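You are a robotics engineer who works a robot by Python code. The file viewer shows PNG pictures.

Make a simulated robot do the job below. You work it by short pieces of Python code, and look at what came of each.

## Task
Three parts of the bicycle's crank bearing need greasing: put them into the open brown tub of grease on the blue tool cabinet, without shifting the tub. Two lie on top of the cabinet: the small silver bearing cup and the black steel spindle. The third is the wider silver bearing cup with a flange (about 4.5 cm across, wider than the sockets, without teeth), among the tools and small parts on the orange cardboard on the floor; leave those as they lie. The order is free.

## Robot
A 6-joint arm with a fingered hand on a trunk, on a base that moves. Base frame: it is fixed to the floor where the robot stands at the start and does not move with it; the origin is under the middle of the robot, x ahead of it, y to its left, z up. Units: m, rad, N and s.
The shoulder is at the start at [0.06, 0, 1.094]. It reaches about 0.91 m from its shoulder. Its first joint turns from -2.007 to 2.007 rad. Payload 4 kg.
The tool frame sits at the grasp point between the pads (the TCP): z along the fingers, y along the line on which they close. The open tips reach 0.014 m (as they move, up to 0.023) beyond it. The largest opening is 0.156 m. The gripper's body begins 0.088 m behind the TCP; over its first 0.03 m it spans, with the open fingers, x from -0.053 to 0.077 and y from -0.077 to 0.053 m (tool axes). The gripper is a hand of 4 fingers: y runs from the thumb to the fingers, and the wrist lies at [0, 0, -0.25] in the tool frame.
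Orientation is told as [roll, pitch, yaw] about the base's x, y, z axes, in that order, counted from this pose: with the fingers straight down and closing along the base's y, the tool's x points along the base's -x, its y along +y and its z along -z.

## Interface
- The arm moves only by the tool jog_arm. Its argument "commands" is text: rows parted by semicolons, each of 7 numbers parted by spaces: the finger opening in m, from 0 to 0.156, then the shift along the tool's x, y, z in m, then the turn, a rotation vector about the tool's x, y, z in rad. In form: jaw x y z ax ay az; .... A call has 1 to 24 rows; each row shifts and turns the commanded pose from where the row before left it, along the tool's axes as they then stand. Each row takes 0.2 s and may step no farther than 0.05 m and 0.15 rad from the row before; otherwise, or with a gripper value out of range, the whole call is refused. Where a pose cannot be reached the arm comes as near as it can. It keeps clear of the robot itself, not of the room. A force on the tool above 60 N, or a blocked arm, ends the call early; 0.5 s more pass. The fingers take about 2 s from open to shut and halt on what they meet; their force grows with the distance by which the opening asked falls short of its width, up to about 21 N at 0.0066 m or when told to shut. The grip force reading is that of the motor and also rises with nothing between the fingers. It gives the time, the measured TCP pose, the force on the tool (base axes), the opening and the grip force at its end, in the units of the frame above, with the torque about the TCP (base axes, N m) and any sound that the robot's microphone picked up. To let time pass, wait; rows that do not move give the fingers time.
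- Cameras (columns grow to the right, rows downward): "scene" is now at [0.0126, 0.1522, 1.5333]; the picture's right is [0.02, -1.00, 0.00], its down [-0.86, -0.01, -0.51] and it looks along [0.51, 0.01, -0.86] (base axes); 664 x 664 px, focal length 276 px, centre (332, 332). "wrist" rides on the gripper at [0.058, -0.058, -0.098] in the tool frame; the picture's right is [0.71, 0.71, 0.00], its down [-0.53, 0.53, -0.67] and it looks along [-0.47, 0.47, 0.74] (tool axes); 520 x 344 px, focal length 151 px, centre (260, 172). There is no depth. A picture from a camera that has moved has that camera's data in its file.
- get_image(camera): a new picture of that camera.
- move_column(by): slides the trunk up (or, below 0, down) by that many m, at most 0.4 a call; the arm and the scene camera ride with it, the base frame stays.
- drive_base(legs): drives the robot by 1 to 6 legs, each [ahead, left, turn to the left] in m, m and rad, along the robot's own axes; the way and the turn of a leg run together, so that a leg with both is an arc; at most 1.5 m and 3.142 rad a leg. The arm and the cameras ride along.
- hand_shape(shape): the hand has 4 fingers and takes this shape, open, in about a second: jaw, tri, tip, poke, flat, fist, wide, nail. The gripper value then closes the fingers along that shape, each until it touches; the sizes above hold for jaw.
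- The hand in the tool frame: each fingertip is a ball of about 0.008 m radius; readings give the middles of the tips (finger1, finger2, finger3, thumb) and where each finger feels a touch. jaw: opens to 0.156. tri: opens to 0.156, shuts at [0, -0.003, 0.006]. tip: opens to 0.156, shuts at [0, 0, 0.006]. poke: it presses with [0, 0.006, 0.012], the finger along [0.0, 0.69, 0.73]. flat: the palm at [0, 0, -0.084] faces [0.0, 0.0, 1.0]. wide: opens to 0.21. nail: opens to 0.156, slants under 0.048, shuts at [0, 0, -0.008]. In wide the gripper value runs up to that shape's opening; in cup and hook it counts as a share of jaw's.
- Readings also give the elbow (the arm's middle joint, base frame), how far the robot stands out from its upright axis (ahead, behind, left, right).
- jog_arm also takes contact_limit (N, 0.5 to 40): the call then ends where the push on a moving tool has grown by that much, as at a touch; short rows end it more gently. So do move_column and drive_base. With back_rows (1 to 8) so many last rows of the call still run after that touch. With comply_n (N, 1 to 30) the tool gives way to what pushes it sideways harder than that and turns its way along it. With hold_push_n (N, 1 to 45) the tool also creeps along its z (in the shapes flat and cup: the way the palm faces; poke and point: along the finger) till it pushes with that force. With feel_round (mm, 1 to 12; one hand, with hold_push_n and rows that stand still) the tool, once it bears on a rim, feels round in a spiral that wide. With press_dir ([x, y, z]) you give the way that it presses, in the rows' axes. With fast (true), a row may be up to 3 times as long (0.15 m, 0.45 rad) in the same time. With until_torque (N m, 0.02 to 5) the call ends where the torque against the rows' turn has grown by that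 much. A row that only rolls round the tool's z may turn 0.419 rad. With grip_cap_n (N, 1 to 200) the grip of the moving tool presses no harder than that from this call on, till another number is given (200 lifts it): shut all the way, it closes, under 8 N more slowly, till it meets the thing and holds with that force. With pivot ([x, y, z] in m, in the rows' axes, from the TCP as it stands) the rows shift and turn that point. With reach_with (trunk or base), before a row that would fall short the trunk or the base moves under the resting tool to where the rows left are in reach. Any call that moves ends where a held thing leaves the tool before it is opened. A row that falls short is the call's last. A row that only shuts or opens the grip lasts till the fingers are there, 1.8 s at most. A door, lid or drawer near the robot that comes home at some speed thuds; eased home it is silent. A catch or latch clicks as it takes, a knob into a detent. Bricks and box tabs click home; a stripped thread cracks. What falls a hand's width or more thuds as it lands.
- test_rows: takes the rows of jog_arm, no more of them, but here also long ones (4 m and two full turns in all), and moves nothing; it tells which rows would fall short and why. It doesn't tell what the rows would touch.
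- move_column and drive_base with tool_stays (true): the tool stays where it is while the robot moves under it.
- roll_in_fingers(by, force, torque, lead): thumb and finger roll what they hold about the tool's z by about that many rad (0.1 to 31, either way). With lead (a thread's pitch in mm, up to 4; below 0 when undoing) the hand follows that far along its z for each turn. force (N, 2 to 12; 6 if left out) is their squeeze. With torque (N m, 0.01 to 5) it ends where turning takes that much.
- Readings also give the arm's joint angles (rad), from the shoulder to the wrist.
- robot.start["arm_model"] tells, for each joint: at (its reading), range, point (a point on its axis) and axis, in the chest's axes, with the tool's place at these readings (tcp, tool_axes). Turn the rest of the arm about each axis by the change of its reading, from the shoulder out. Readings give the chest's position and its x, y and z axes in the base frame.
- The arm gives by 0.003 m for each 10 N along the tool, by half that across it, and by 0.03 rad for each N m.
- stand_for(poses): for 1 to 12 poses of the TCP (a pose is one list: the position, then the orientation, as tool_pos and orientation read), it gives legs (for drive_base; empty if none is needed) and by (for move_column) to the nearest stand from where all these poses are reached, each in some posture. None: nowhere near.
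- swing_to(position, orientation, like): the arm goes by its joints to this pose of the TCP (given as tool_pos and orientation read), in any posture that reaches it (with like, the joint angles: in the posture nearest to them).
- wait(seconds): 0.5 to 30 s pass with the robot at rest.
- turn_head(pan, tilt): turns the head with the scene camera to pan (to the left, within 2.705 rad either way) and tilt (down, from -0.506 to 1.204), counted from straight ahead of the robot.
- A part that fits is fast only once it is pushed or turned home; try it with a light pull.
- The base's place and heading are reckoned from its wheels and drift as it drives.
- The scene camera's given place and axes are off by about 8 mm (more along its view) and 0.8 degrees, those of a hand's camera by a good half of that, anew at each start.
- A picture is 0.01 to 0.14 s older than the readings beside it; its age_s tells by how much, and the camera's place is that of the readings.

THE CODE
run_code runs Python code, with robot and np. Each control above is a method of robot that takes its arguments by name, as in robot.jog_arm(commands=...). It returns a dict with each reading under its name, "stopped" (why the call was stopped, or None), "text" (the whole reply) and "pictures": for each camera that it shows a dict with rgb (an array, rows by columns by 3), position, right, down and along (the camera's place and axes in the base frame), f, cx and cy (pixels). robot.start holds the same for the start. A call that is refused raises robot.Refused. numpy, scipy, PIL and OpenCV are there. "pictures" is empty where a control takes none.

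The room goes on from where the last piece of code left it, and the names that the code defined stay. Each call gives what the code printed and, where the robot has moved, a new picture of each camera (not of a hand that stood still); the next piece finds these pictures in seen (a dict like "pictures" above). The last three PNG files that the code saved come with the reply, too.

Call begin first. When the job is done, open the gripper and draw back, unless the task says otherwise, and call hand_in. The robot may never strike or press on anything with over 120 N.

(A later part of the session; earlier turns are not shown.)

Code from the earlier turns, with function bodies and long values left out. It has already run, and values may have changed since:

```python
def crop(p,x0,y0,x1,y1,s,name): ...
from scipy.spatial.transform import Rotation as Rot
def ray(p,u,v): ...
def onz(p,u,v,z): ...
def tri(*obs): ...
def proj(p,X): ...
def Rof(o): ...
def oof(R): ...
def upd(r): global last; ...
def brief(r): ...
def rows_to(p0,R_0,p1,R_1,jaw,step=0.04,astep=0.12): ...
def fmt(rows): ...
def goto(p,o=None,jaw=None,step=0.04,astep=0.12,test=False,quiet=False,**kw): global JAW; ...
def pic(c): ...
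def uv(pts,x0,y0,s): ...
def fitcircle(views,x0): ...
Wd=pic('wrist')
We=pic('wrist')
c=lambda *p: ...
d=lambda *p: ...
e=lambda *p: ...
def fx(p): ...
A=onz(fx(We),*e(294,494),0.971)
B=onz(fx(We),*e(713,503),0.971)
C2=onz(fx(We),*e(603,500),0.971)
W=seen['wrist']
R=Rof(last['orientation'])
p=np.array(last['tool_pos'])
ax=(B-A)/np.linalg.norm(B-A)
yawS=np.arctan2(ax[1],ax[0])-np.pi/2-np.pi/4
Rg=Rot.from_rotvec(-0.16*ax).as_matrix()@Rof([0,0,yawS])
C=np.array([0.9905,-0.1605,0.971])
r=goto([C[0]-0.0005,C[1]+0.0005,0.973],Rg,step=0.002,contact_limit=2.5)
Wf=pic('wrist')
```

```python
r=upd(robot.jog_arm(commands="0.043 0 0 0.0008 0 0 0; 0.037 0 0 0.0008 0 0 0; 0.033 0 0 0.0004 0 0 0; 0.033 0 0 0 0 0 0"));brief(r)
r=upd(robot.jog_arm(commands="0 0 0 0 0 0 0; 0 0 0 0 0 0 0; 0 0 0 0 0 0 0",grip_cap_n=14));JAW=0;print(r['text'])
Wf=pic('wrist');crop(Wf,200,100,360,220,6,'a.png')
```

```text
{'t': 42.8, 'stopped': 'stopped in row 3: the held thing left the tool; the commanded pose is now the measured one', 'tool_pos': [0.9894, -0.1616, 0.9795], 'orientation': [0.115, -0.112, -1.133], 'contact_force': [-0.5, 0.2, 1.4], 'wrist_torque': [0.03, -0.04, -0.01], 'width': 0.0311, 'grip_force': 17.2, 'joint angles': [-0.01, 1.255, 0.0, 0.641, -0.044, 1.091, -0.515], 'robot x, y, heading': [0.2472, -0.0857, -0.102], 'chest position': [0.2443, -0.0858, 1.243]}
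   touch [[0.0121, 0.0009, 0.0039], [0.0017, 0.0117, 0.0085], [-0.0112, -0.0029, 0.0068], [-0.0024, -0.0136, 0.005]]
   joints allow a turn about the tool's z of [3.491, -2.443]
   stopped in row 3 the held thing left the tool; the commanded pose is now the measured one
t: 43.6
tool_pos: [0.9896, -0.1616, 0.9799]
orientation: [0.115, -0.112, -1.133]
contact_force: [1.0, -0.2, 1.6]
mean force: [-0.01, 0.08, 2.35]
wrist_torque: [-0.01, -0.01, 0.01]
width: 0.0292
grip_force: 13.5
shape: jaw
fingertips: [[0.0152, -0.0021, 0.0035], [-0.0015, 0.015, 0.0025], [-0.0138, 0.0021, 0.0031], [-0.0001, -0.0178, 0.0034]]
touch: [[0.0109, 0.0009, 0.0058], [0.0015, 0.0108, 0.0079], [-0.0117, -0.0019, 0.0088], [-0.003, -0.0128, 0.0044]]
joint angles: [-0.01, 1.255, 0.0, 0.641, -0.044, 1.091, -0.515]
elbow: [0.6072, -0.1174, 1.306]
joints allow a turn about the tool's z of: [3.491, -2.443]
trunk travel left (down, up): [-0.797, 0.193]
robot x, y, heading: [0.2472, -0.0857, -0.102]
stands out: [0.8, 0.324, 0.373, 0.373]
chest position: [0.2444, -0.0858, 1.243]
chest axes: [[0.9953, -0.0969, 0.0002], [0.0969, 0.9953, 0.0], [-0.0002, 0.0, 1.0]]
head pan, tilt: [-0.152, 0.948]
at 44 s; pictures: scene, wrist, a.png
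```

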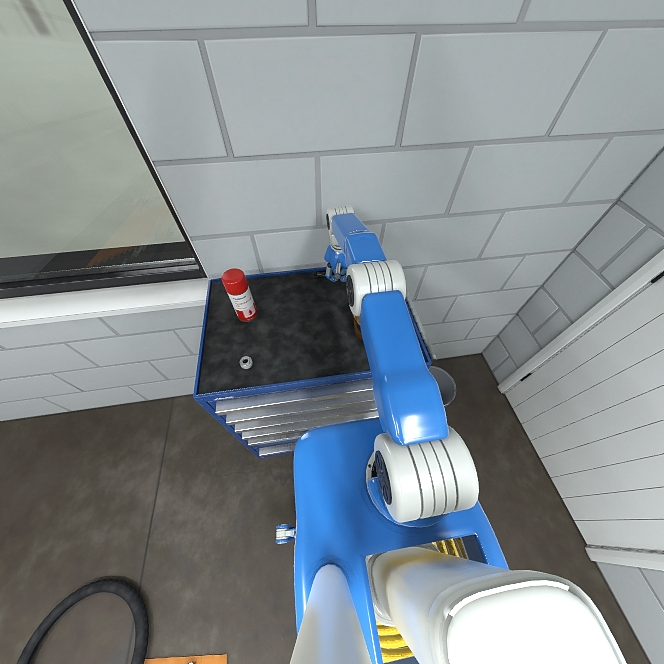

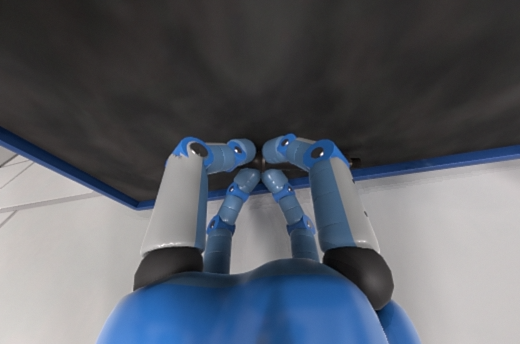

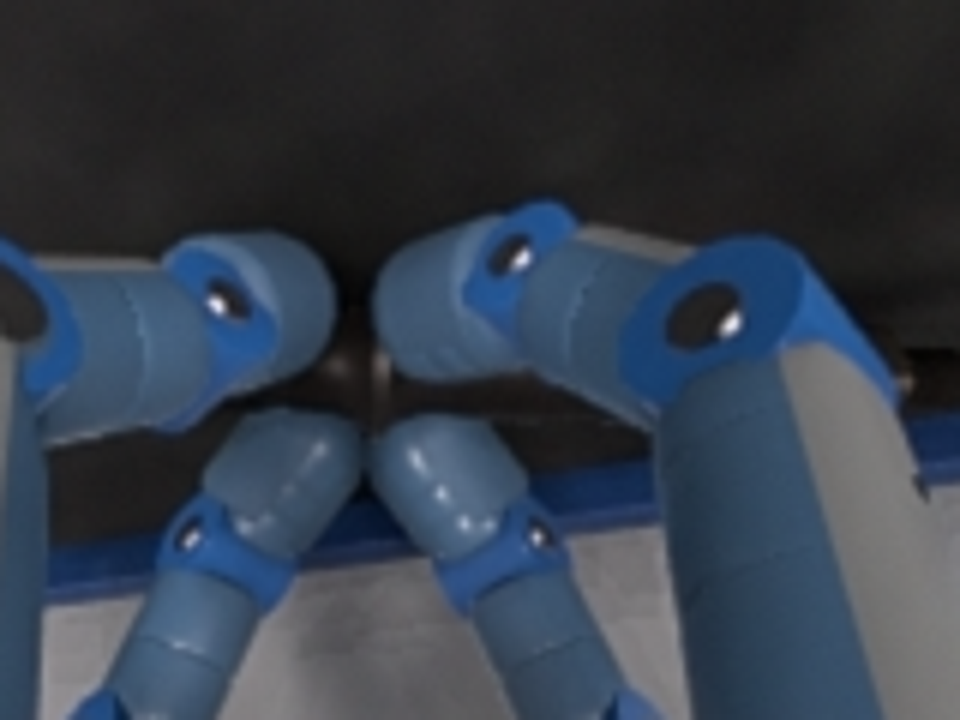

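```python
p=np.array(last['tool_pos'])
r=goto(p+[-0.025,0.009,0],step=0.003);print(r.get('touch'),r['fingertips'])
Wf=pic('wrist');crop(Wf,200,100,380,220,6,'a.png')
```

```text
{'t': 45.8, 'stopped': None, 'tool_pos': [0.9627, -0.1527, 0.9808], 'orientation': [0.115, -0.112, -1.134], 'contact_force': [0.6, -1.2, 2.7], 'wrist_torque': [-0.05, -0.04, 0.0], 'width': 0.0286, 'grip_force': 13.7, 'joint angles': [-0.019, 1.103, 0.0, 0.929, -0.049, 0.956, -0.494], 'robot x, y, heading': [0.2472, -0.0857, -0.102], 'chest position': [0.2443, -0.0858, 1.243]}
   touch [[0.012, 0.0021, 0.0067], [0.0015, 0.0109, 0.0088], [-0.0105, -0.0033, 0.0096], [-0.0021, -0.0138, 0.0046]]
   joints allow a turn about the tool's z of [3.491, -2.443]
[[0.012, 0.0021, 0.0067], [0.0015, 0.0109, 0.0088], [-0.0105, -0.0033, 0.0096], [-0.0021, -0.0138, 0.0046]] [[0.0152, -0.0021, 0.0035], [-0.0021, 0.0145, 0.0028], [-0.0141, 0.0006, 0.003], [-0.0001, -0.0178, 0.0034]]
at 46 s; pictures: scene, wrist, a.png
```

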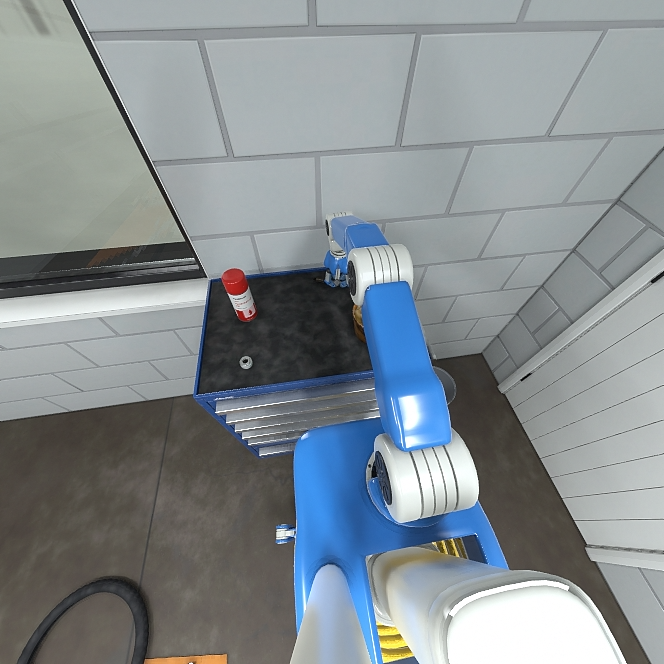

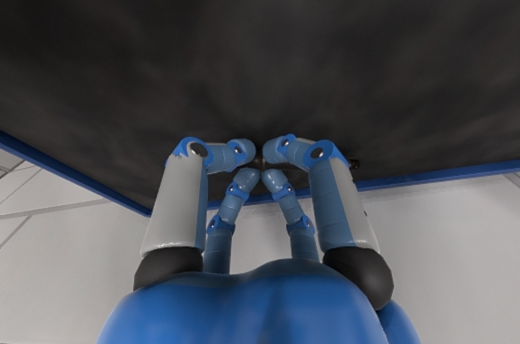

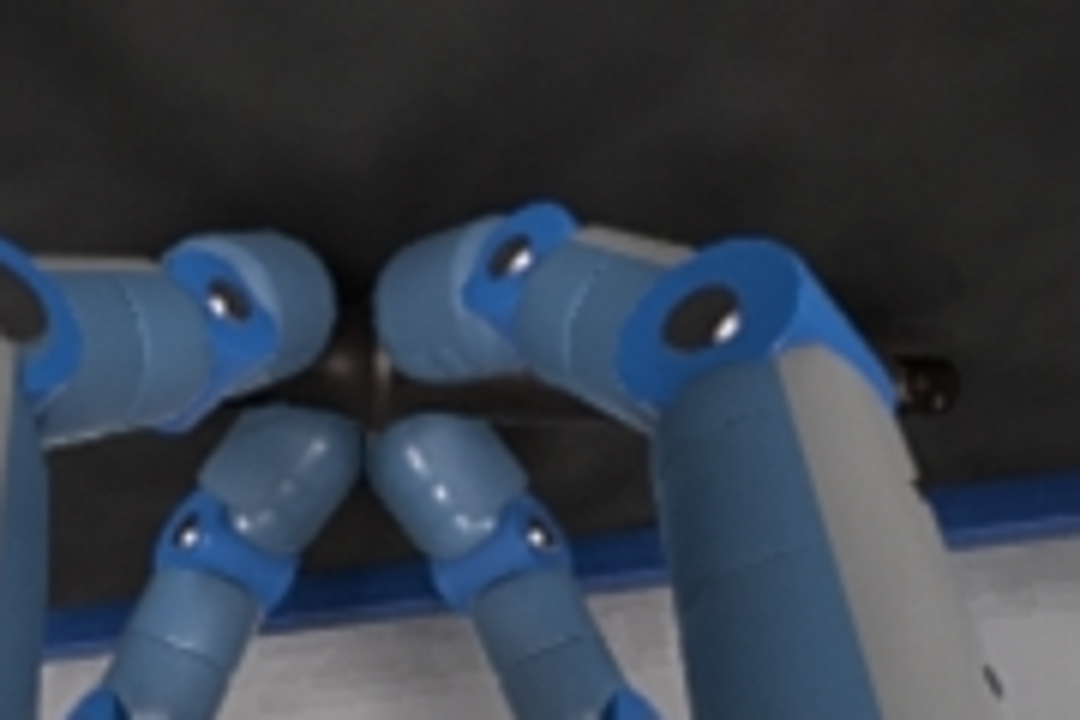

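```python
r=goto([0.935,-0.125,0.980],step=0.003);print(r.get('touch'))
r=upd(robot.jog_arm(commands="0.05 0 0 0 0 0 0; 0.05 0 0 0 0 0 0"));JAW=0.05;brief(r)
goto([0.932,-0.124,1.01],step=0.01)
goto([0.925,-0.122,1.01],[0,0,yawS],step=0.01,astep=0.05)
Wf=pic('wrist');crop(Wf,200,100,380,220,6,'a.png')
```

```text
{'t': 48.9, 'stopped': None, 'tool_pos': [0.9368, -0.1258, 0.9794], 'orientation': [0.115, -0.114, -1.134], 'contact_force': [1.5, -0.9, 4.5], 'wrist_torque': [-0.09, -0.06, -0.01], 'width': 0.0284, 'grip_force': 14.1, 'joint angles': [-0.065, 0.984, 0.0, 1.15, -0.065, 0.853, -0.436], 'robot x, y, heading': [0.2472, -0.0857, -0.102], 'chest position': [0.2442, -0.086, 1.243]}
   touch [[0.0124, 0.0023, 0.007], [0.0009, 0.0109, 0.0092], [-0.0099, -0.0035, 0.0088], [-0.0032, -0.0137, 0.0052]]
   joints allow a turn about the tool's z of [3.316, -2.443]
[[0.0124, 0.0023, 0.007], [0.0009, 0.0109, 0.0092], [-0.0099, -0.0035, 0.0088], [-0.0032, -0.0137, 0.0052]]
{'t': 50.7, 'stopped': None, 'tool_pos': [0.937, -0.1255, 0.979], 'orientation': [0.115, -0.114, -1.134], 'contact_force': [-0.7, -0.4, 0.8], 'wrist_torque': [0.01, -0.02, 0.0], 'width': 0.0514, 'grip_force': 0.1, 'joint angles': [-0.065, 0.984, 0.0, 1.152, -0.065, 0.852, -0.436], 'robot x, y, heading': [0.2472, -0.0857, -0.102], 'chest position': [0.2447, -0.0858, 1.243]}
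   mean force [-0.05, 0.21, 0.79]
   joints allow a turn about the tool's z of [3.316, -2.443]
{'t': 51.9, 'stopped': None, 'tool_pos': [0.9312, -0.1223, 1.0105], 'orientation': [0.115, -0.114, -1.134], 'contact_force': [0.4, -0.2, -0.5], 'wrist_torque': [0.02, -0.01, -0.01], 'width': 0.0513, 'grip_force': 0.1, 'joint angles': [-0.066, 0.915, 0.0, 1.19, -0.065, 0.885, -0.436], 'robot x, y, heading': [0.2472, -0.0857, -0.102], 'chest position': [0.2444, -0.0858, 1.243]}
   joints allow a turn about the tool's z of [3.316, -2.443]
{'t': 53.0, 'stopped': None, 'tool_pos': [0.9264, -0.122, 1.0085], 'orientation': [0.001, 0.005, -1.12], 'contact_force': [-0.1, 0.1, 1.0], 'wrist_torque': [-0.02, 0.02, -0.02], 'width': 0.0513, 'grip_force': 0.1, 'joint angles': [-0.047, 1.047, 0.0, 0.939, 0.005, 1.157, -0.503], 'robot x, y, heading': [0.2472, -0.0857, -0.102], 'chest position': [0.2449, -0.086, 1.243]}
   joints allow a turn about the tool's z of [3.491, -2.443]
at 53 s; pictures: scene, wrist, a.png
```

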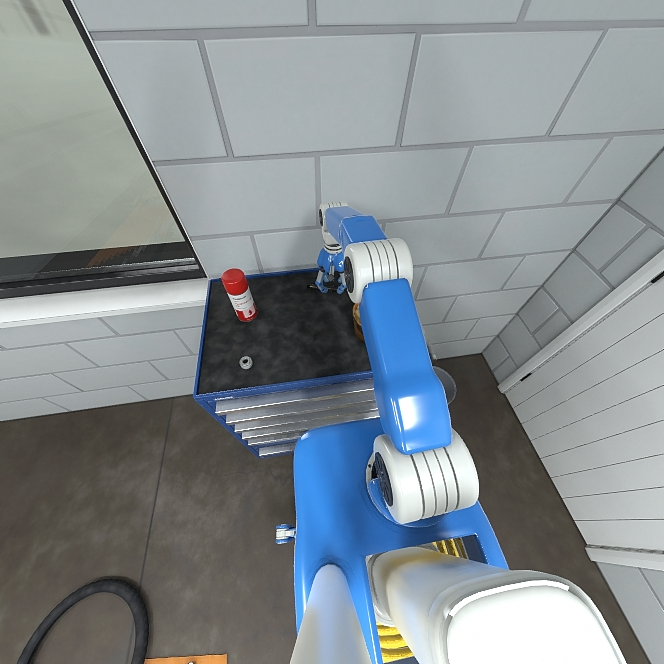

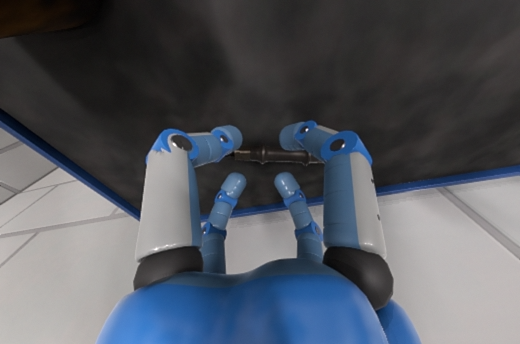

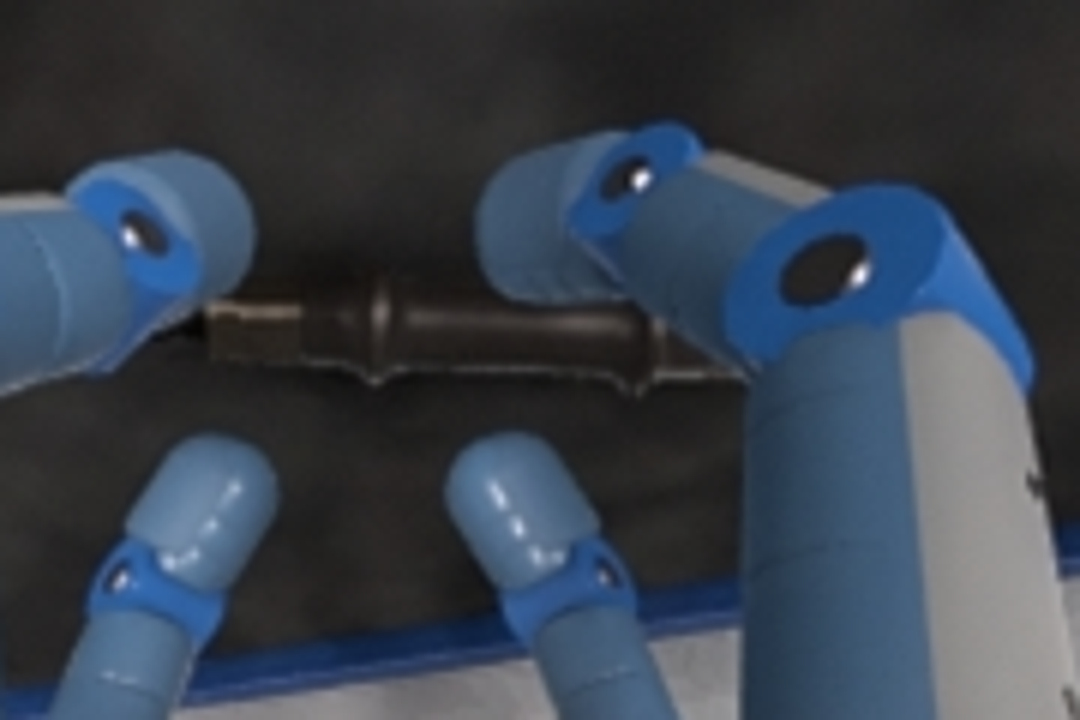

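```python
g=lambda *p:uv([p],200,100,6)[0]
C=onz(fx(Wf),*g(380,330),0.970);C2=onz(fx(Wf),*g(648,342),0.970);ax=(C2-C)/np.linalg.norm(C2-C);yawS=np.arctan2(ax[1],ax[0])-3*np.pi/4
print(C,C2,yawS)
goto([C[0],C[1],1.0],[0,0,yawS],step=0.005)
goto([C[0],C[1],0.982],[0,0,yawS],step=0.004,contact_limit=4)
r=goto([C[0],C[1],0.970],[0,0,yawS],step=0.002,contact_limit=2.5)
r=upd(robot.jog_arm(commands="; ".join(["0.05 0 0 0 0 0 0"]*6),hold_push_n=4));brief(r);print(r['fingertips'])
Wf=pic('wrist');crop(Wf,200,100,380,220,6,'a.png')
```

```text
[ 0.9404 -0.1247  0.97  ] [ 0.9595 -0.0786  0.97  ] -1.177597247355323
{'t': 54.3, 'stopped': None, 'tool_pos': [0.9394, -0.1264, 0.9998], 'orientation': [-0.006, 0.001, -1.177], 'contact_force': [-0.6, 0.0, -0.1], 'wrist_torque': [0.0, -0.01, -0.04], 'width': 0.0513, 'grip_force': 0.1, 'joint angles': [-0.042, 1.133, 0.0, 0.803, 0.0, 1.21, -0.449], 'robot x, y, heading': [0.2472, -0.0857, -0.102], 'chest position': [0.2444, -0.0857, 1.243]}
   joints allow a turn about the tool's z of [3.316, -2.443]
{'t': 55.9, 'stopped': None, 'tool_pos': [0.9412, -0.1245, 0.9816], 'orientation': [0.003, -0.001, -1.176], 'contact_force': [0.0, 0.1, -0.3], 'wrist_torque': [-0.01, -0.01, -0.03], 'width': 0.0513, 'grip_force': 0.1, 'joint angles': [-0.047, 1.159, 0.0, 0.81, -0.002, 1.169, -0.445], 'robot x, y, heading': [0.2472, -0.0857, -0.102], 'chest position': [0.2449, -0.0857, 1.243]}
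   joints allow a turn about the tool's z of [3.316, -2.443]
{'t': 57.4, 'stopped': "stopped in row 5: the force on the tool changed by as much as was asked; the commanded pose now lies on the row's line, as far along as the tool got", 'tool_pos': [0.9397, -0.1247, 0.9764], 'orientation': [0.005, -0.001, -1.176], 'contact_force': [0.9, -0.2, -0.4], 'wrist_torque': [-0.02, -0.02, -0.01], 'width': 0.0513, 'grip_force': 0.1, 'joint angles': [-0.047, 1.162, 0.0, 0.82, -0.002, 1.155, -0.445], 'robot x, y, heading': [0.2472, -0.0857, -0.102], 'chest position': [0.2445, -0.0858, 1.243]}
   joints allow a turn about the tool's z of [3.316, -2.443]
   stopped in row 5 the force on the tool changed by as much as was asked; the commanded pose now lies on the row's line, as far along as the tool got
{'t': 58.8, 'stopped': None, 'tool_pos': [0.94, -0.1245, 0.9766], 'orientation': [0.005, -0.005, -1.177], 'contact_force': [-0.2, 0.6, 5.1], 'wrist_torque': [0.06, 0.0, -0.03], 'width': 0.0488, 'grip_force': 0.0, 'joint angles': [-0.047, 1.162, 0.0, 0.819, 0.0, 1.155, -0.445], 'robot x, y, heading': [0.2472, -0.0857, -0.102], 'chest position': [0.2441, -0.0858, 1.243]}
   mean force [-0.33, 0.18, 3.57]
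   touch [[0.0316, 0.0, 0.0165], [0.0013, 0.0315, 0.0167], None, [0.0005, -0.0346, 0.0157]]
   joints allow a turn about the tool's z of [3.316, -2.443]
[[0.033, 0.0001, 0.0055], [0.0005, 0.0317, 0.0075], [-0.033, -0.0001, 0.0059], [-0.0001, -0.0336, 0.007]]
at 59 s; pictures: scene, wrist, a.png
```

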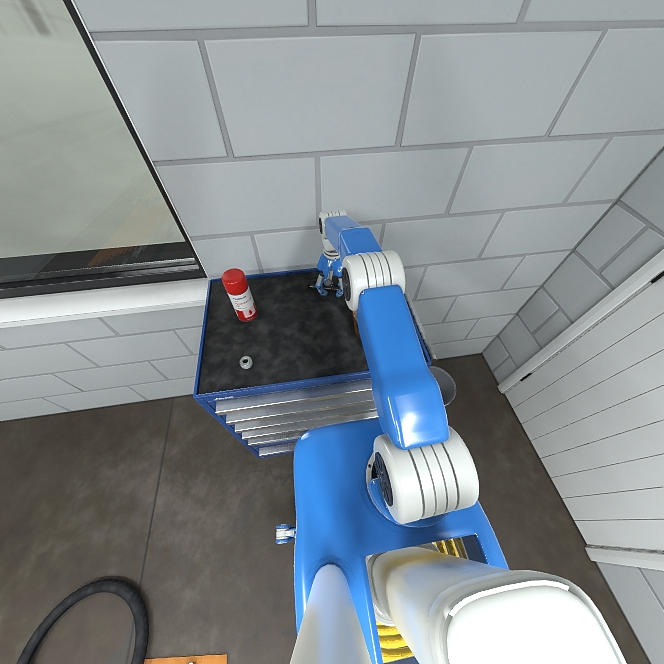

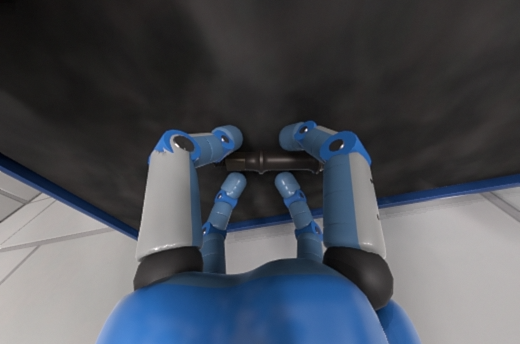

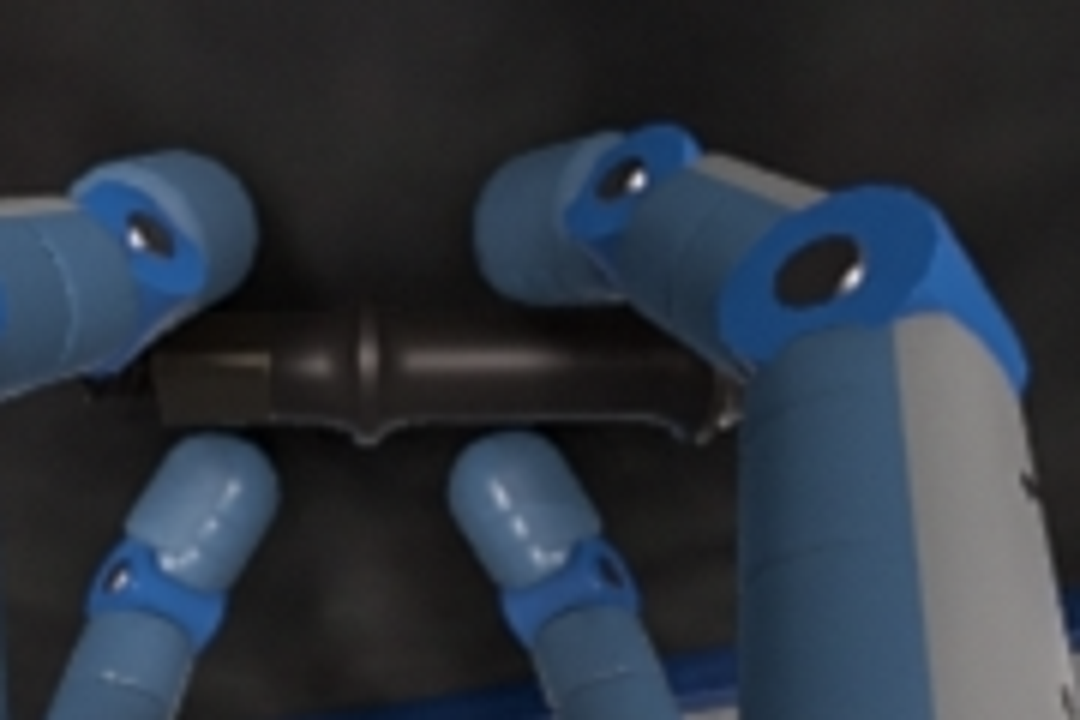

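```python
r=upd(robot.jog_arm(commands="; ".join(["0 0 0 0 0 0 0"]*3),grip_cap_n=12,hold_push_n=3));JAW=0;brief(r);print(r['fingertips'])
p=np.array(last['tool_pos'])
r=goto(p+[0,0,0.015],step=0.003);print(r['fingertips'])
r=upd(robot.wait(seconds=1));brief(r)
Wf=pic('wrist');crop(Wf,200,100,400,220,6,'a.png')
```

```text
{'t': 60.0, 'stopped': None, 'tool_pos': [0.9394, -0.1228, 0.9753], 'orientation': [0.004, -0.004, -1.177], 'contact_force': [-0.3, 1.6, 4.4], 'wrist_torque': [0.07, 0.02, 0.01], 'width': 0.0255, 'grip_force': 0.0, 'joint angles': [-0.047, 1.162, 0.0, 0.819, 0.0, 1.157, -0.445], 'robot x, y, heading': [0.2472, -0.0857, -0.102], 'chest position': [0.2443, -0.0856, 1.243]}
   mean force [-0.66, 0.76, 4.06]
   touch [[0.0206, 0.0009, 0.0145], [0.0032, 0.0167, 0.0132], [-0.0153, -0.0044, 0.0069], None]
   joints allow a turn about the tool's z of [3.316, -2.443]
[[0.0228, -0.0009, 0.0072], [-0.0001, 0.0185, 0.0071], [-0.0198, -0.0004, 0.0074], [0.0003, -0.0231, 0.0065]]
{'t': 61.8, 'stopped': None, 'tool_pos': [0.9393, -0.1239, 0.9904], 'orientation': [0.0, -0.003, -1.176], 'contact_force': [-0.2, 0.0, -1.6], 'wrist_torque': [0.01, 0.03, -0.01], 'width': 0.0233, 'grip_force': 12.0, 'joint angles': [-0.047, 1.138, 0.0, 0.822, -0.002, 1.176, -0.445], 'robot x, y, heading': [0.2472, -0.0857, -0.102], 'chest position': [0.2447, -0.0859, 1.243]}
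   touch [[0.0119, 0.0001, 0.0109], [0.0001, 0.0084, 0.008], [-0.0103, -0.0001, 0.0045], [-0.0034, -0.0147, 0.0064]]
   joints allow a turn about the tool's z of [3.316, -2.443]
[[0.0148, -0.0033, 0.0035], [-0.0033, 0.0119, 0.0037], [-0.0134, 0.0025, 0.004], [-0.0008, -0.018, 0.0051]]
{'t': 62.8, 'stopped': None, 'tool_pos': [0.9397, -0.124, 0.9902], 'orientation': [0.0, -0.004, -1.176], 'contact_force': [-0.8, -0.5, -2.2], 'wrist_torque': [-0.05, 0.05, -0.02], 'width': 0.0233, 'grip_force': 12.6, 'joint angles': [-0.047, 1.141, 0.0, 0.819, -0.003, 1.178, -0.443], 'robot x, y, heading': [0.2472, -0.0857, -0.102], 'chest position': [0.245, -0.0858, 1.243]}
   mean force [0.17, -0.14, -2.09]
   touch [[0.0122, 0.0007, 0.0122], [0.0015, 0.0092, 0.0084], [-0.0105, -0.0012, 0.0066], [-0.004, -0.0145, 0.0071]]
at 63 s; pictures: scene, wrist, a.png
```

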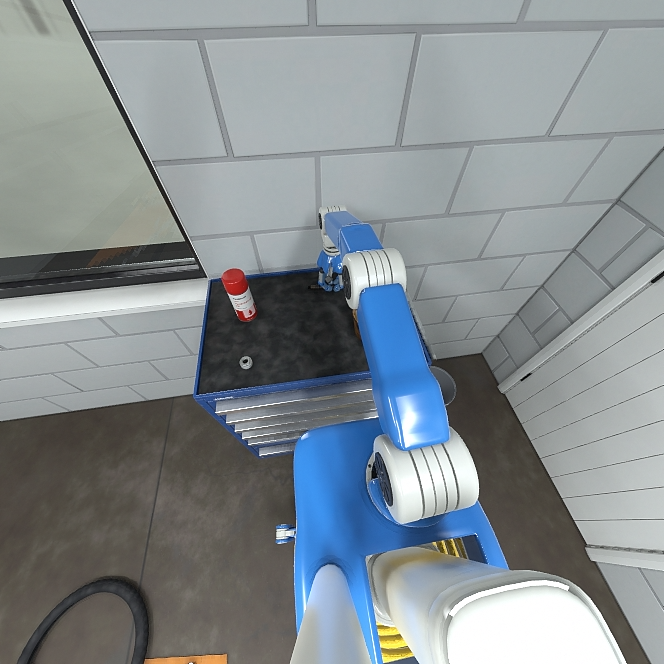

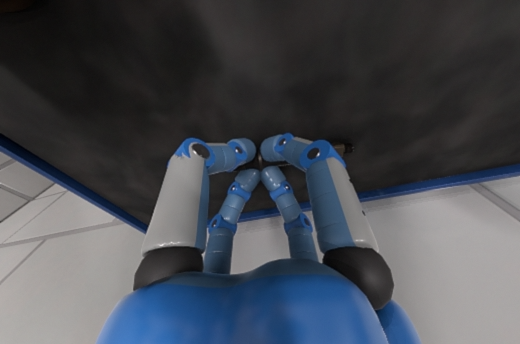

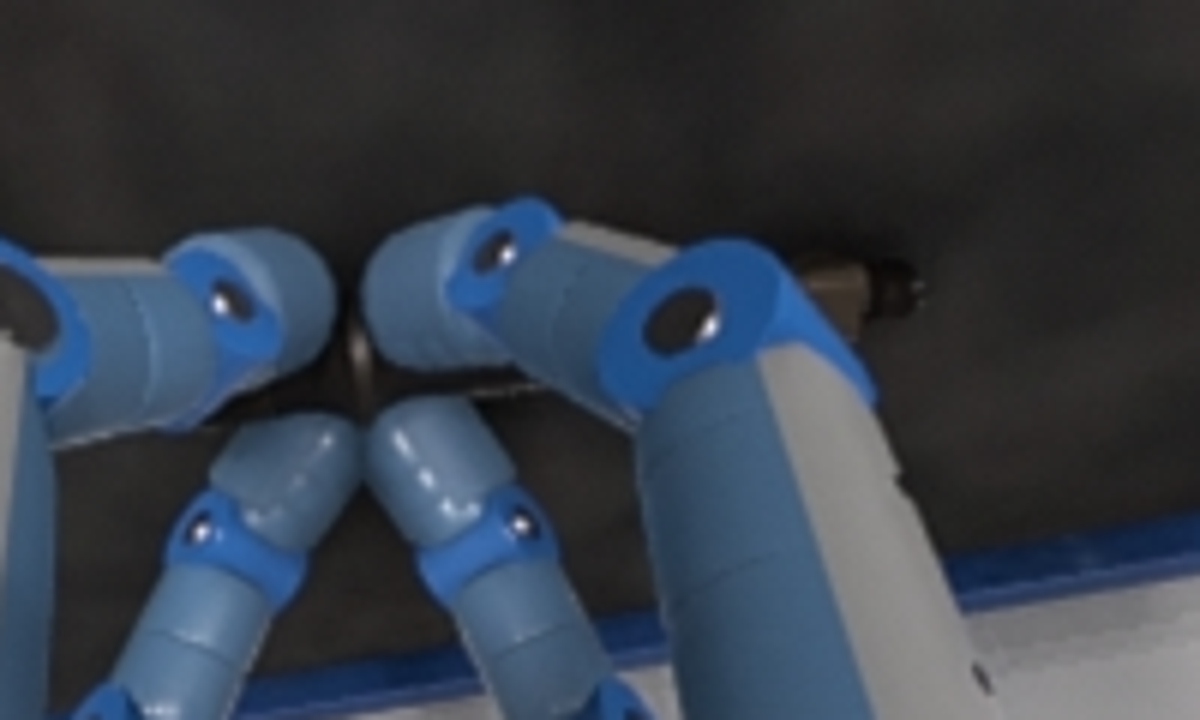

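```python
r=goto(p+[0,0,0.002],step=0.002)
r=upd(robot.jog_arm(commands="0.05 0 0 0 0 0 0; 0.05 0 0 0 0 0 0"));JAW=0.05;brief(r)
goto([0.925,-0.10,1.06],step=0.015)
for s in ('nail',):
    r=upd(robot.hand_shape(shape=s));print(s,r['fingertips'],r['width'],r['stopped'])
    for w in (0.048,0.035,0.016):
        r=upd(robot.jog_arm(commands=f"{w} 0 0 0 0 0 0; {w} 0 0 0 0 0 0"));print(w,r['fingertips'],r['width'])
r=upd(robot.hand_shape(shape='tip'));print(r['fingertips'],r['width'],r['stopped'])
for w in (0.016,0.04):
    r=upd(robot.jog_arm(commands=f"{w} 0 0 0 0 0 0; {w} 0 0 0 0 0 0"));print(w,r['fingertips'],r['width'])
JAW=0.04
```

```text
{'t': 64.7, 'stopped': None, 'tool_pos': [0.9392, -0.1253, 0.9821], 'orientation': [0.008, -0.003, -1.176], 'contact_force': [-0.3, -0.9, 6.0], 'wrist_torque': [0.08, 0.01, 0.05], 'width': 0.0231, 'grip_force': 11.6, 'joint angles': [-0.047, 1.152, 0.0, 0.824, 0.0, 1.161, -0.447], 'robot x, y, heading': [0.2472, -0.0857, -0.102], 'chest position': [0.2444, -0.0858, 1.2423]}
   touch [[0.0134, 0.0009, 0.0102], [0.0025, 0.0094, 0.0091], [-0.0103, -0.0026, 0.0074], [-0.0038, -0.014, 0.0057]]
   joints allow a turn about the tool's z of [3.316, -2.443]
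{'t': 67.2, 'stopped': None, 'tool_pos': [0.9408, -0.1241, 0.9817], 'orientation': [0.008, -0.003, -1.176], 'contact_force': [-0.3, 0.2, -0.2], 'wrist_torque': [0.01, -0.04, -0.01], 'width': 0.0512, 'grip_force': 0.0, 'joint angles': [-0.045, 1.15, 0.0, 0.822, 0.0, 1.162, -0.447], 'robot x, y, heading': [0.2472, -0.0857, -0.102], 'chest position': [0.2461, -0.0852, 1.2428]}
   mean force [-0.06, 0.08, 0.01]
   joints allow a turn about the tool's z of [3.316, -2.443]
{'t': 68.8, 'stopped': None, 'tool_pos': [0.9212, -0.0985, 1.0556], 'orientation': [0.003, 0.001, -1.184], 'contact_force': [-0.3, 0.4, -0.1], 'wrist_torque': [0.0, -0.01, 0.0], 'width': 0.0512, 'grip_force': 0.2, 'joint angles': [-0.086, 0.96, 0.0, 0.956, 0.002, 1.223, -0.398], 'robot x, y, heading': [0.2472, -0.0857, -0.102], 'chest position': [0.2462, -0.0851, 1.2428]}
   joints allow a turn about the tool's z of [3.316, -2.618]
nail [[0.11, 0.0002, -0.007], [0.0002, 0.0844, 0.0068], [-0.1062, 0.0001, -0.0041], [0.0003, -0.0842, 0.0078]] 0.1475 None
0.048 [[0.1107, -0.0001, -0.0079], [-0.0001, 0.0325, -0.0085], [-0.1103, 0.0003, -0.0072], [-0.0004, -0.032, -0.0073]] 0.0487
0.035 [[0.1089, -0.0002, -0.0058], [0.0004, 0.0248, -0.0075], [-0.1133, 0.0002, -0.0098], [-0.0005, -0.0249, -0.0075]] 0.0342
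0.016 [[0.1109, 0.0004, -0.0085], [-0.0001, 0.0128, -0.0088], [-0.1125, 0.0002, -0.0091], [-0.0008, -0.0136, -0.0096]] 0.0146
[[0.1109, 0.0004, -0.0085], [0.0007, 0.0813, 0.0084], [-0.1135, 0.0005, -0.0113], [-0.0001, -0.0826, 0.007]] 0.1486 None
0.016 [[0.1126, 0.0003, -0.01], [-0.0002, 0.0153, 0.0063], [-0.1148, 0.0001, -0.0122], [-0.0002, -0.0164, 0.0066]] 0.0171
0.04 [[0.113, 0.0, -0.0082], [0.0004, 0.0284, 0.0067], [-0.1148, -0.0001, -0.0116], [0.0004, -0.0274, 0.0061]] 0.0396
at 81 s; pictures: scene, wrist
```

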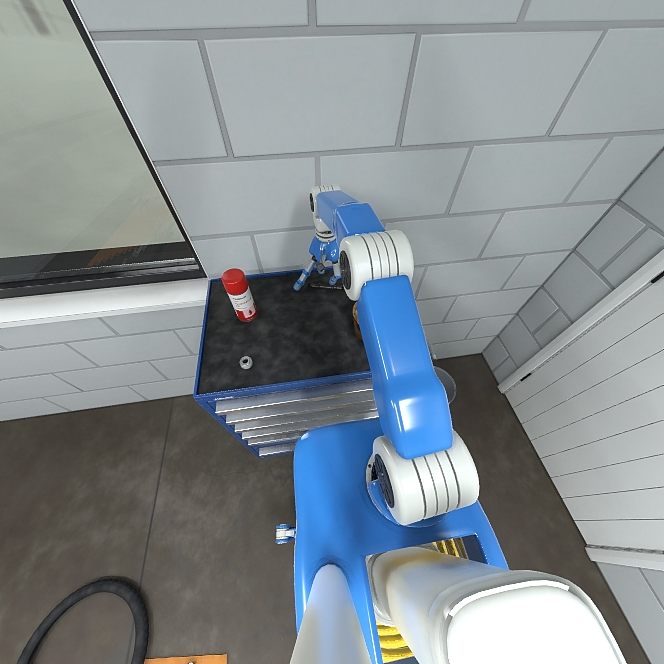

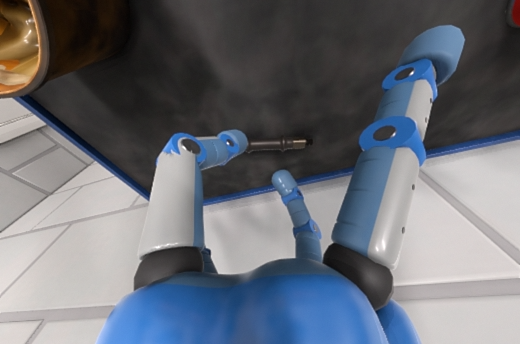

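```python
Wg=seen['wrist'];crop(Wg,200,100,380,220,6,'b.png')
goto([0.93,-0.13,1.03],[0,0,-1.96],step=0.02,astep=0.1)
Wf=pic('wrist');crop(Wf,200,80,380,200,6,'a.png')
```

```text
{'t': 83.3, 'stopped': None, 'tool_pos': [0.9326, -0.1317, 1.0297], 'orientation': [0.006, 0.002, -1.957], 'contact_force': [-0.2, -0.1, 0.4], 'wrist_torque': [-0.02, -0.01, -0.01], 'width': 0.0396, 'grip_force': 0.1, 'joint angles': [-0.035, 1.044, 0.0, 0.881, 0.0, 1.213, 0.326], 'robot x, y, heading': [0.2472, -0.0857, -0.102], 'chest position': [0.2464, -0.0852, 1.2428]}
   joints allow a turn about the tool's z of [2.618, -3.316]
at 83 s; pictures: scene, wrist, b.png, a.png
```

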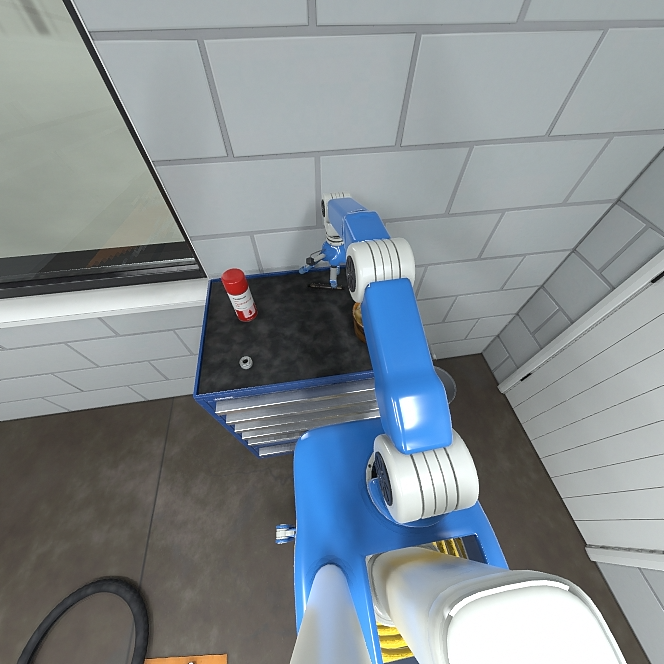

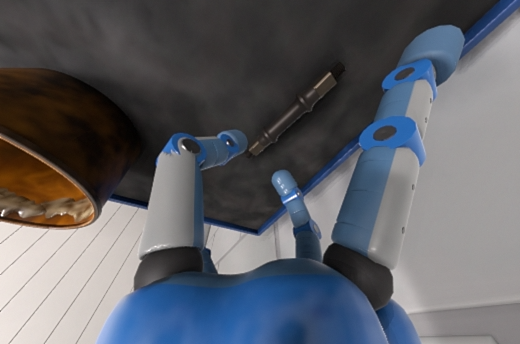

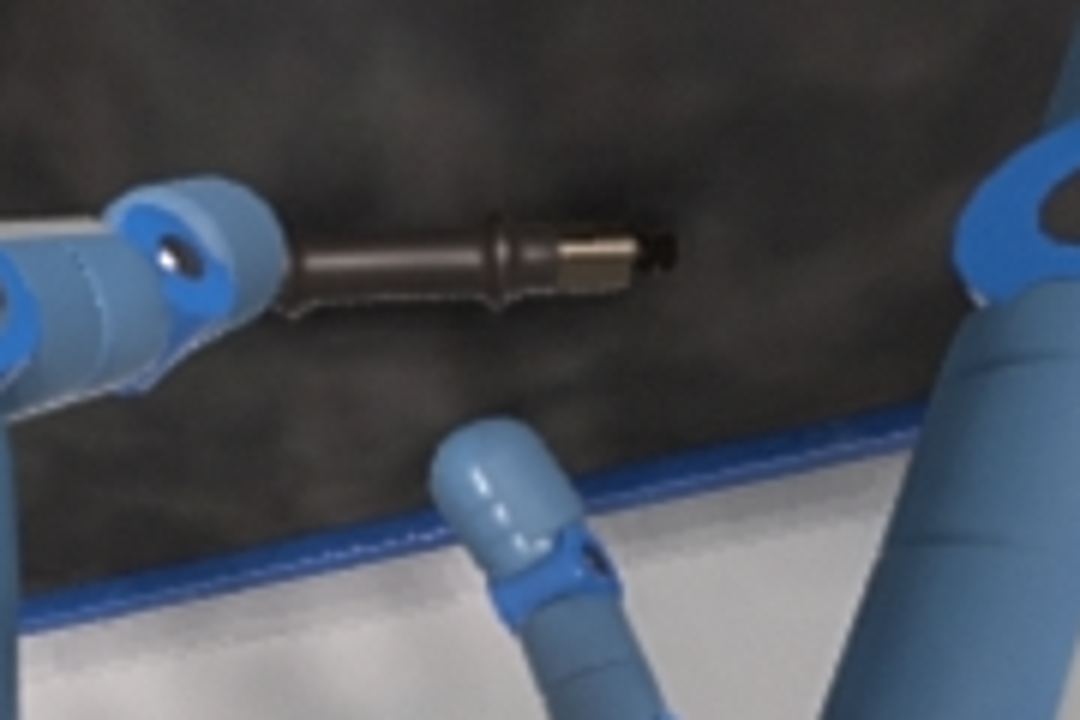

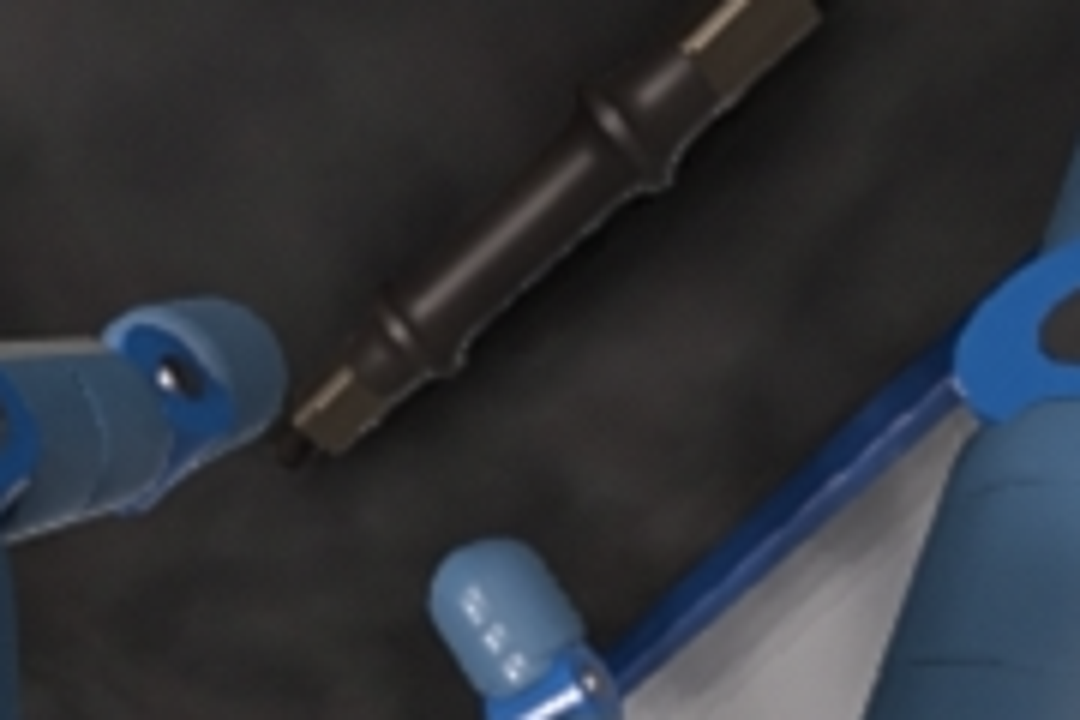

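```python
h=lambda *p:uv([p],200,80,6)[0]
C=onz(fx(Wf),*h(418,333),0.971);C2=onz(fx(Wf),*h(626,140),0.971);E=onz(fx(Wf),*h(285,457),0.971)
print(C,C2,E,onz(fx(Wg),*g(292,268),0.971),onz(fx(Wg),*g(498,261),0.971),onz(fx(Wg),*g(678,252),0.971))
ax=(C2-C)/np.linalg.norm(C2-C);yawS=np.arctan2(ax[1],ax[0])-np.pi;print(yawS)
G=C-0.011*ax
goto([G[0],G[1],1.0],[0,0,yawS],step=0.01)
goto([G[0],G[1],0.984],[0,0,yawS],step=0.004,contact_limit=4)
Wf=pic('wrist');crop(Wf,200,80,380,200,6,'a.png')
```

```text
[ 0.9421 -0.1292  0.971 ] [ 0.9589 -0.084   0.971 ] [ 0.9283 -0.1664  0.971 ] [ 0.9463 -0.1291  0.971 ] [ 0.9634 -0.0839  0.971 ] [ 0.9774 -0.0447  0.971 ]
-1.9276868836806762
{'t': 84.6, 'stopped': None, 'tool_pos': [0.9384, -0.1397, 1.0009], 'orientation': [-0.001, -0.005, -1.926], 'contact_force': [0.6, 1.3, 1.2], 'wrist_torque': [0.02, -0.01, -0.02], 'width': 0.0396, 'grip_force': 0.0, 'joint angles': [-0.023, 1.129, 0.0, 0.808, -0.003, 1.208, 0.284], 'robot x, y, heading': [0.2472, -0.0857, -0.102], 'chest position': [0.2463, -0.0851, 1.2428]}
   joints allow a turn about the tool's z of [2.618, -3.142]
{'t': 86.0, 'stopped': None, 'tool_pos': [0.9388, -0.1378, 0.9831], 'orientation': [-0.001, -0.003, -1.926], 'contact_force': [0.0, 0.6, 0.9], 'wrist_torque': [-0.03, -0.01, -0.02], 'width': 0.0396, 'grip_force': 0.0, 'joint angles': [-0.024, 1.148, 0.0, 0.819, -0.003, 1.176, 0.286], 'robot x, y, heading': [0.2472, -0.0857, -0.102], 'chest position': [0.2465, -0.0852, 1.2428]}
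   joints allow a turn about the tool's z of [2.618, -3.142]
at 86 s; pictures: scene, wrist, a.png
```

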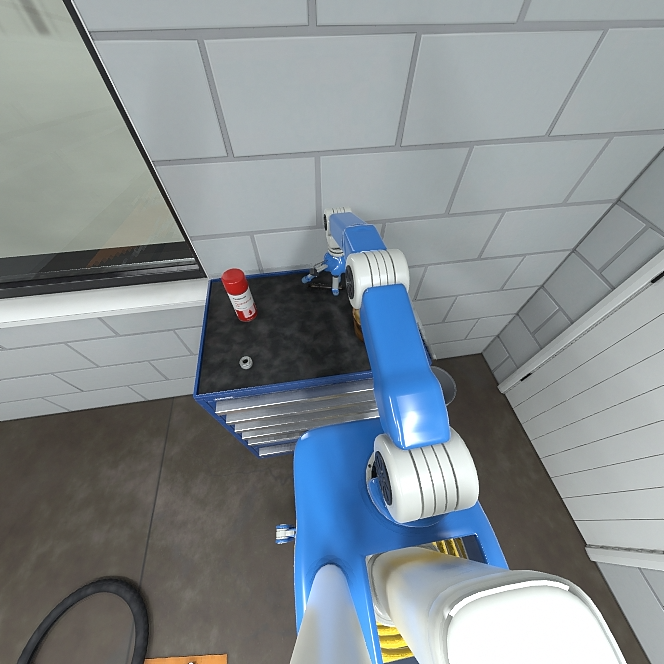

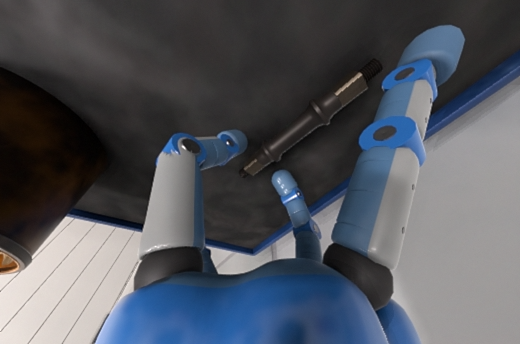

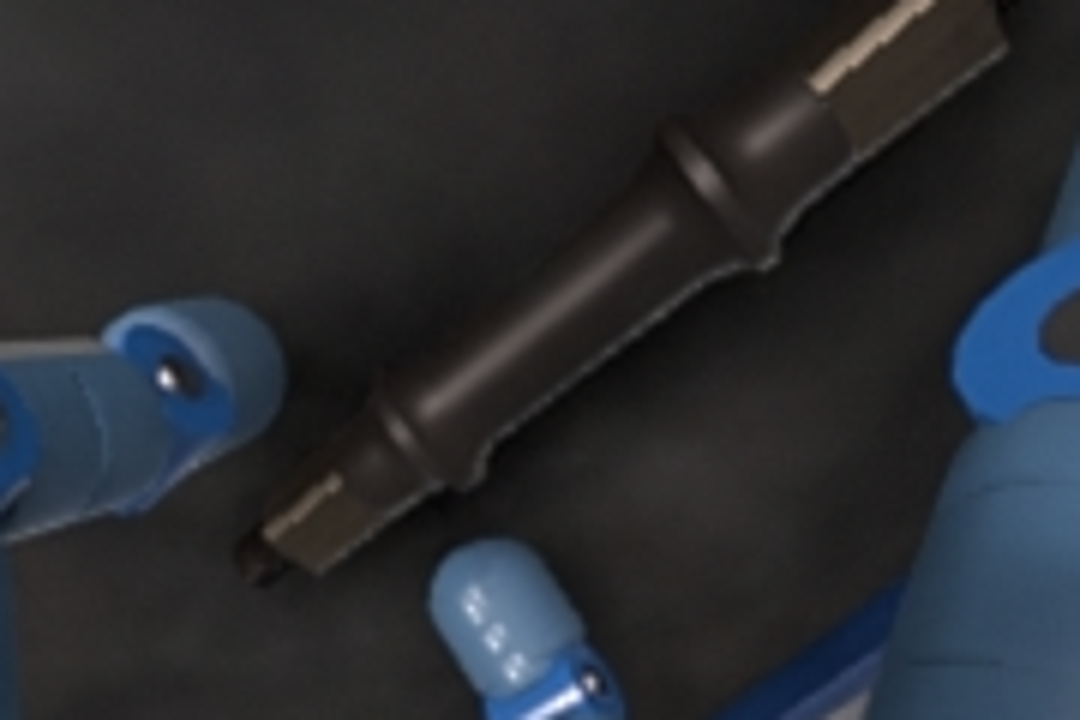

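```python
C=onz(fx(Wf),*h(425,428),0.971);print(C);G=C-0.011*ax
r=goto([G[0],G[1],0.971],[0,0,yawS],step=0.002,contact_limit=2.5)
r=upd(robot.jog_arm(commands="; ".join(["0.03 0 0 0 0 0 0"]*4),hold_push_n=2));brief(r);print(r['fingertips'])
r=upd(robot.jog_arm(commands="; ".join(["0 0 0 0 0 0 0"]*5),grip_cap_n=12,hold_push_n=2));JAW=0;brief(r);print(r['fingertips'])
r=upd(robot.wait(seconds=1));brief(r);print(r['fingertips'])
Wf=pic('wrist');crop(Wf,200,80,380,200,6,'a.png')
```

```text
[ 0.9424 -0.1277  0.971 ]
{'t': 88.1, 'stopped': "stopped in row 7: the force on the tool changed by as much as was asked; the commanded pose now lies on the row's line, as far along as the tool got", 'tool_pos': [0.9384, -0.1375, 0.9753], 'orientation': [-0.004, 0.005, -1.927], 'contact_force': [0.0, -0.6, 0.5], 'wrist_torque': [0.01, -0.01, -0.01], 'width': 0.0411, 'grip_force': 0.0, 'joint angles': [-0.021, 1.166, 0.0, 0.812, 0.005, 1.166, 0.279], 'robot x, y, heading': [0.2472, -0.0857, -0.102], 'chest position': [0.246, -0.0852, 1.2427]}
   joints allow a turn about the tool's z of [2.618, -3.142]
   stopped in row 7 the force on the tool changed by as much as was asked; the commanded pose now lies on the row's line, as far along as the tool got
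{'t': 89.9, 'stopped': None, 'tool_pos': [0.9389, -0.138, 0.9753], 'orientation': [-0.002, 0.005, -1.927], 'contact_force': [-0.1, 0.1, 2.7], 'wrist_torque': [-0.01, 0.02, -0.03], 'width': 0.0309, 'grip_force': 0.0, 'joint angles': [-0.021, 1.169, 0.0, 0.806, 0.005, 1.168, 0.278], 'robot x, y, heading': [0.2472, -0.0857, -0.102], 'chest position': [0.246, -0.0851, 1.2428]}
   mean force [0.17, 0.15, 3.44]
   touch [None, [-0.0012, 0.0218, 0.0151], None, [-0.0019, -0.025, 0.0151]]
   joints allow a turn about the tool's z of [2.618, -3.142]
[[0.11, 0.0003, -0.0073], [0.0, 0.0229, 0.0064], [-0.1148, -0.0001, -0.0116], [0.0002, -0.0243, 0.0053]]
{'t': 91.5, 'stopped': None, 'tool_pos': [0.9386, -0.1379, 0.9751], 'orientation': [-0.004, 0.005, -1.927], 'contact_force': [-1.0, 0.1, 0.7], 'wrist_torque': [0.07, -0.03, 0.02], 'width': 0.0104, 'grip_force': 11.5, 'joint angles': [-0.021, 1.169, 0.0, 0.808, 0.005, 1.168, 0.278], 'robot x, y, heading': [0.2472, -0.0857, -0.102], 'chest position': [0.246, -0.0852, 1.2428]}
   mean force [-0.12, 0.15, 2.6]
   touch [[0.1041, -0.0005, -0.0001], [-0.0001, 0.0065, 0.0067], None, [-0.0002, -0.0082, 0.0057]]
   joints allow a turn about the tool's z of [2.618, -3.142]
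[[0.1086, -0.0001, -0.006], [-0.0001, 0.0118, 0.0056], [-0.1073, 0.0001, -0.0057], [-0.0009, -0.0135, 0.0059]]
{'t': 92.5, 'stopped': None, 'tool_pos': [0.9388, -0.1382, 0.9773], 'orientation': [-0.002, 0.013, -1.927], 'contact_force': [-0.1, 0.1, 4.3], 'wrist_torque': [0.29, -0.1, 0.07], 'width': 0.0104, 'grip_force': 12.1, 'joint angles': [-0.017, 1.164, 0.0, 0.812, 0.016, 1.164, 0.271], 'robot x, y, heading': [0.2472, -0.0857, -0.102], 'chest position': [0.2457, -0.0853, 1.2428]}
   mean force [-0.65, 0.03, 3.1]
   touch [[0.1022, -0.0002, 0.0049], [0.0, 0.0075, 0.0056], None, [-0.0003, -0.0089, 0.0057]]
[[0.1023, -0.0003, -0.0005], [-0.0001, 0.0118, 0.0056], [-0.0968, 0.0005, 0.0021], [-0.0009, -0.0135, 0.0059]]
at 92 s; pictures: scene, wrist, a.png
```

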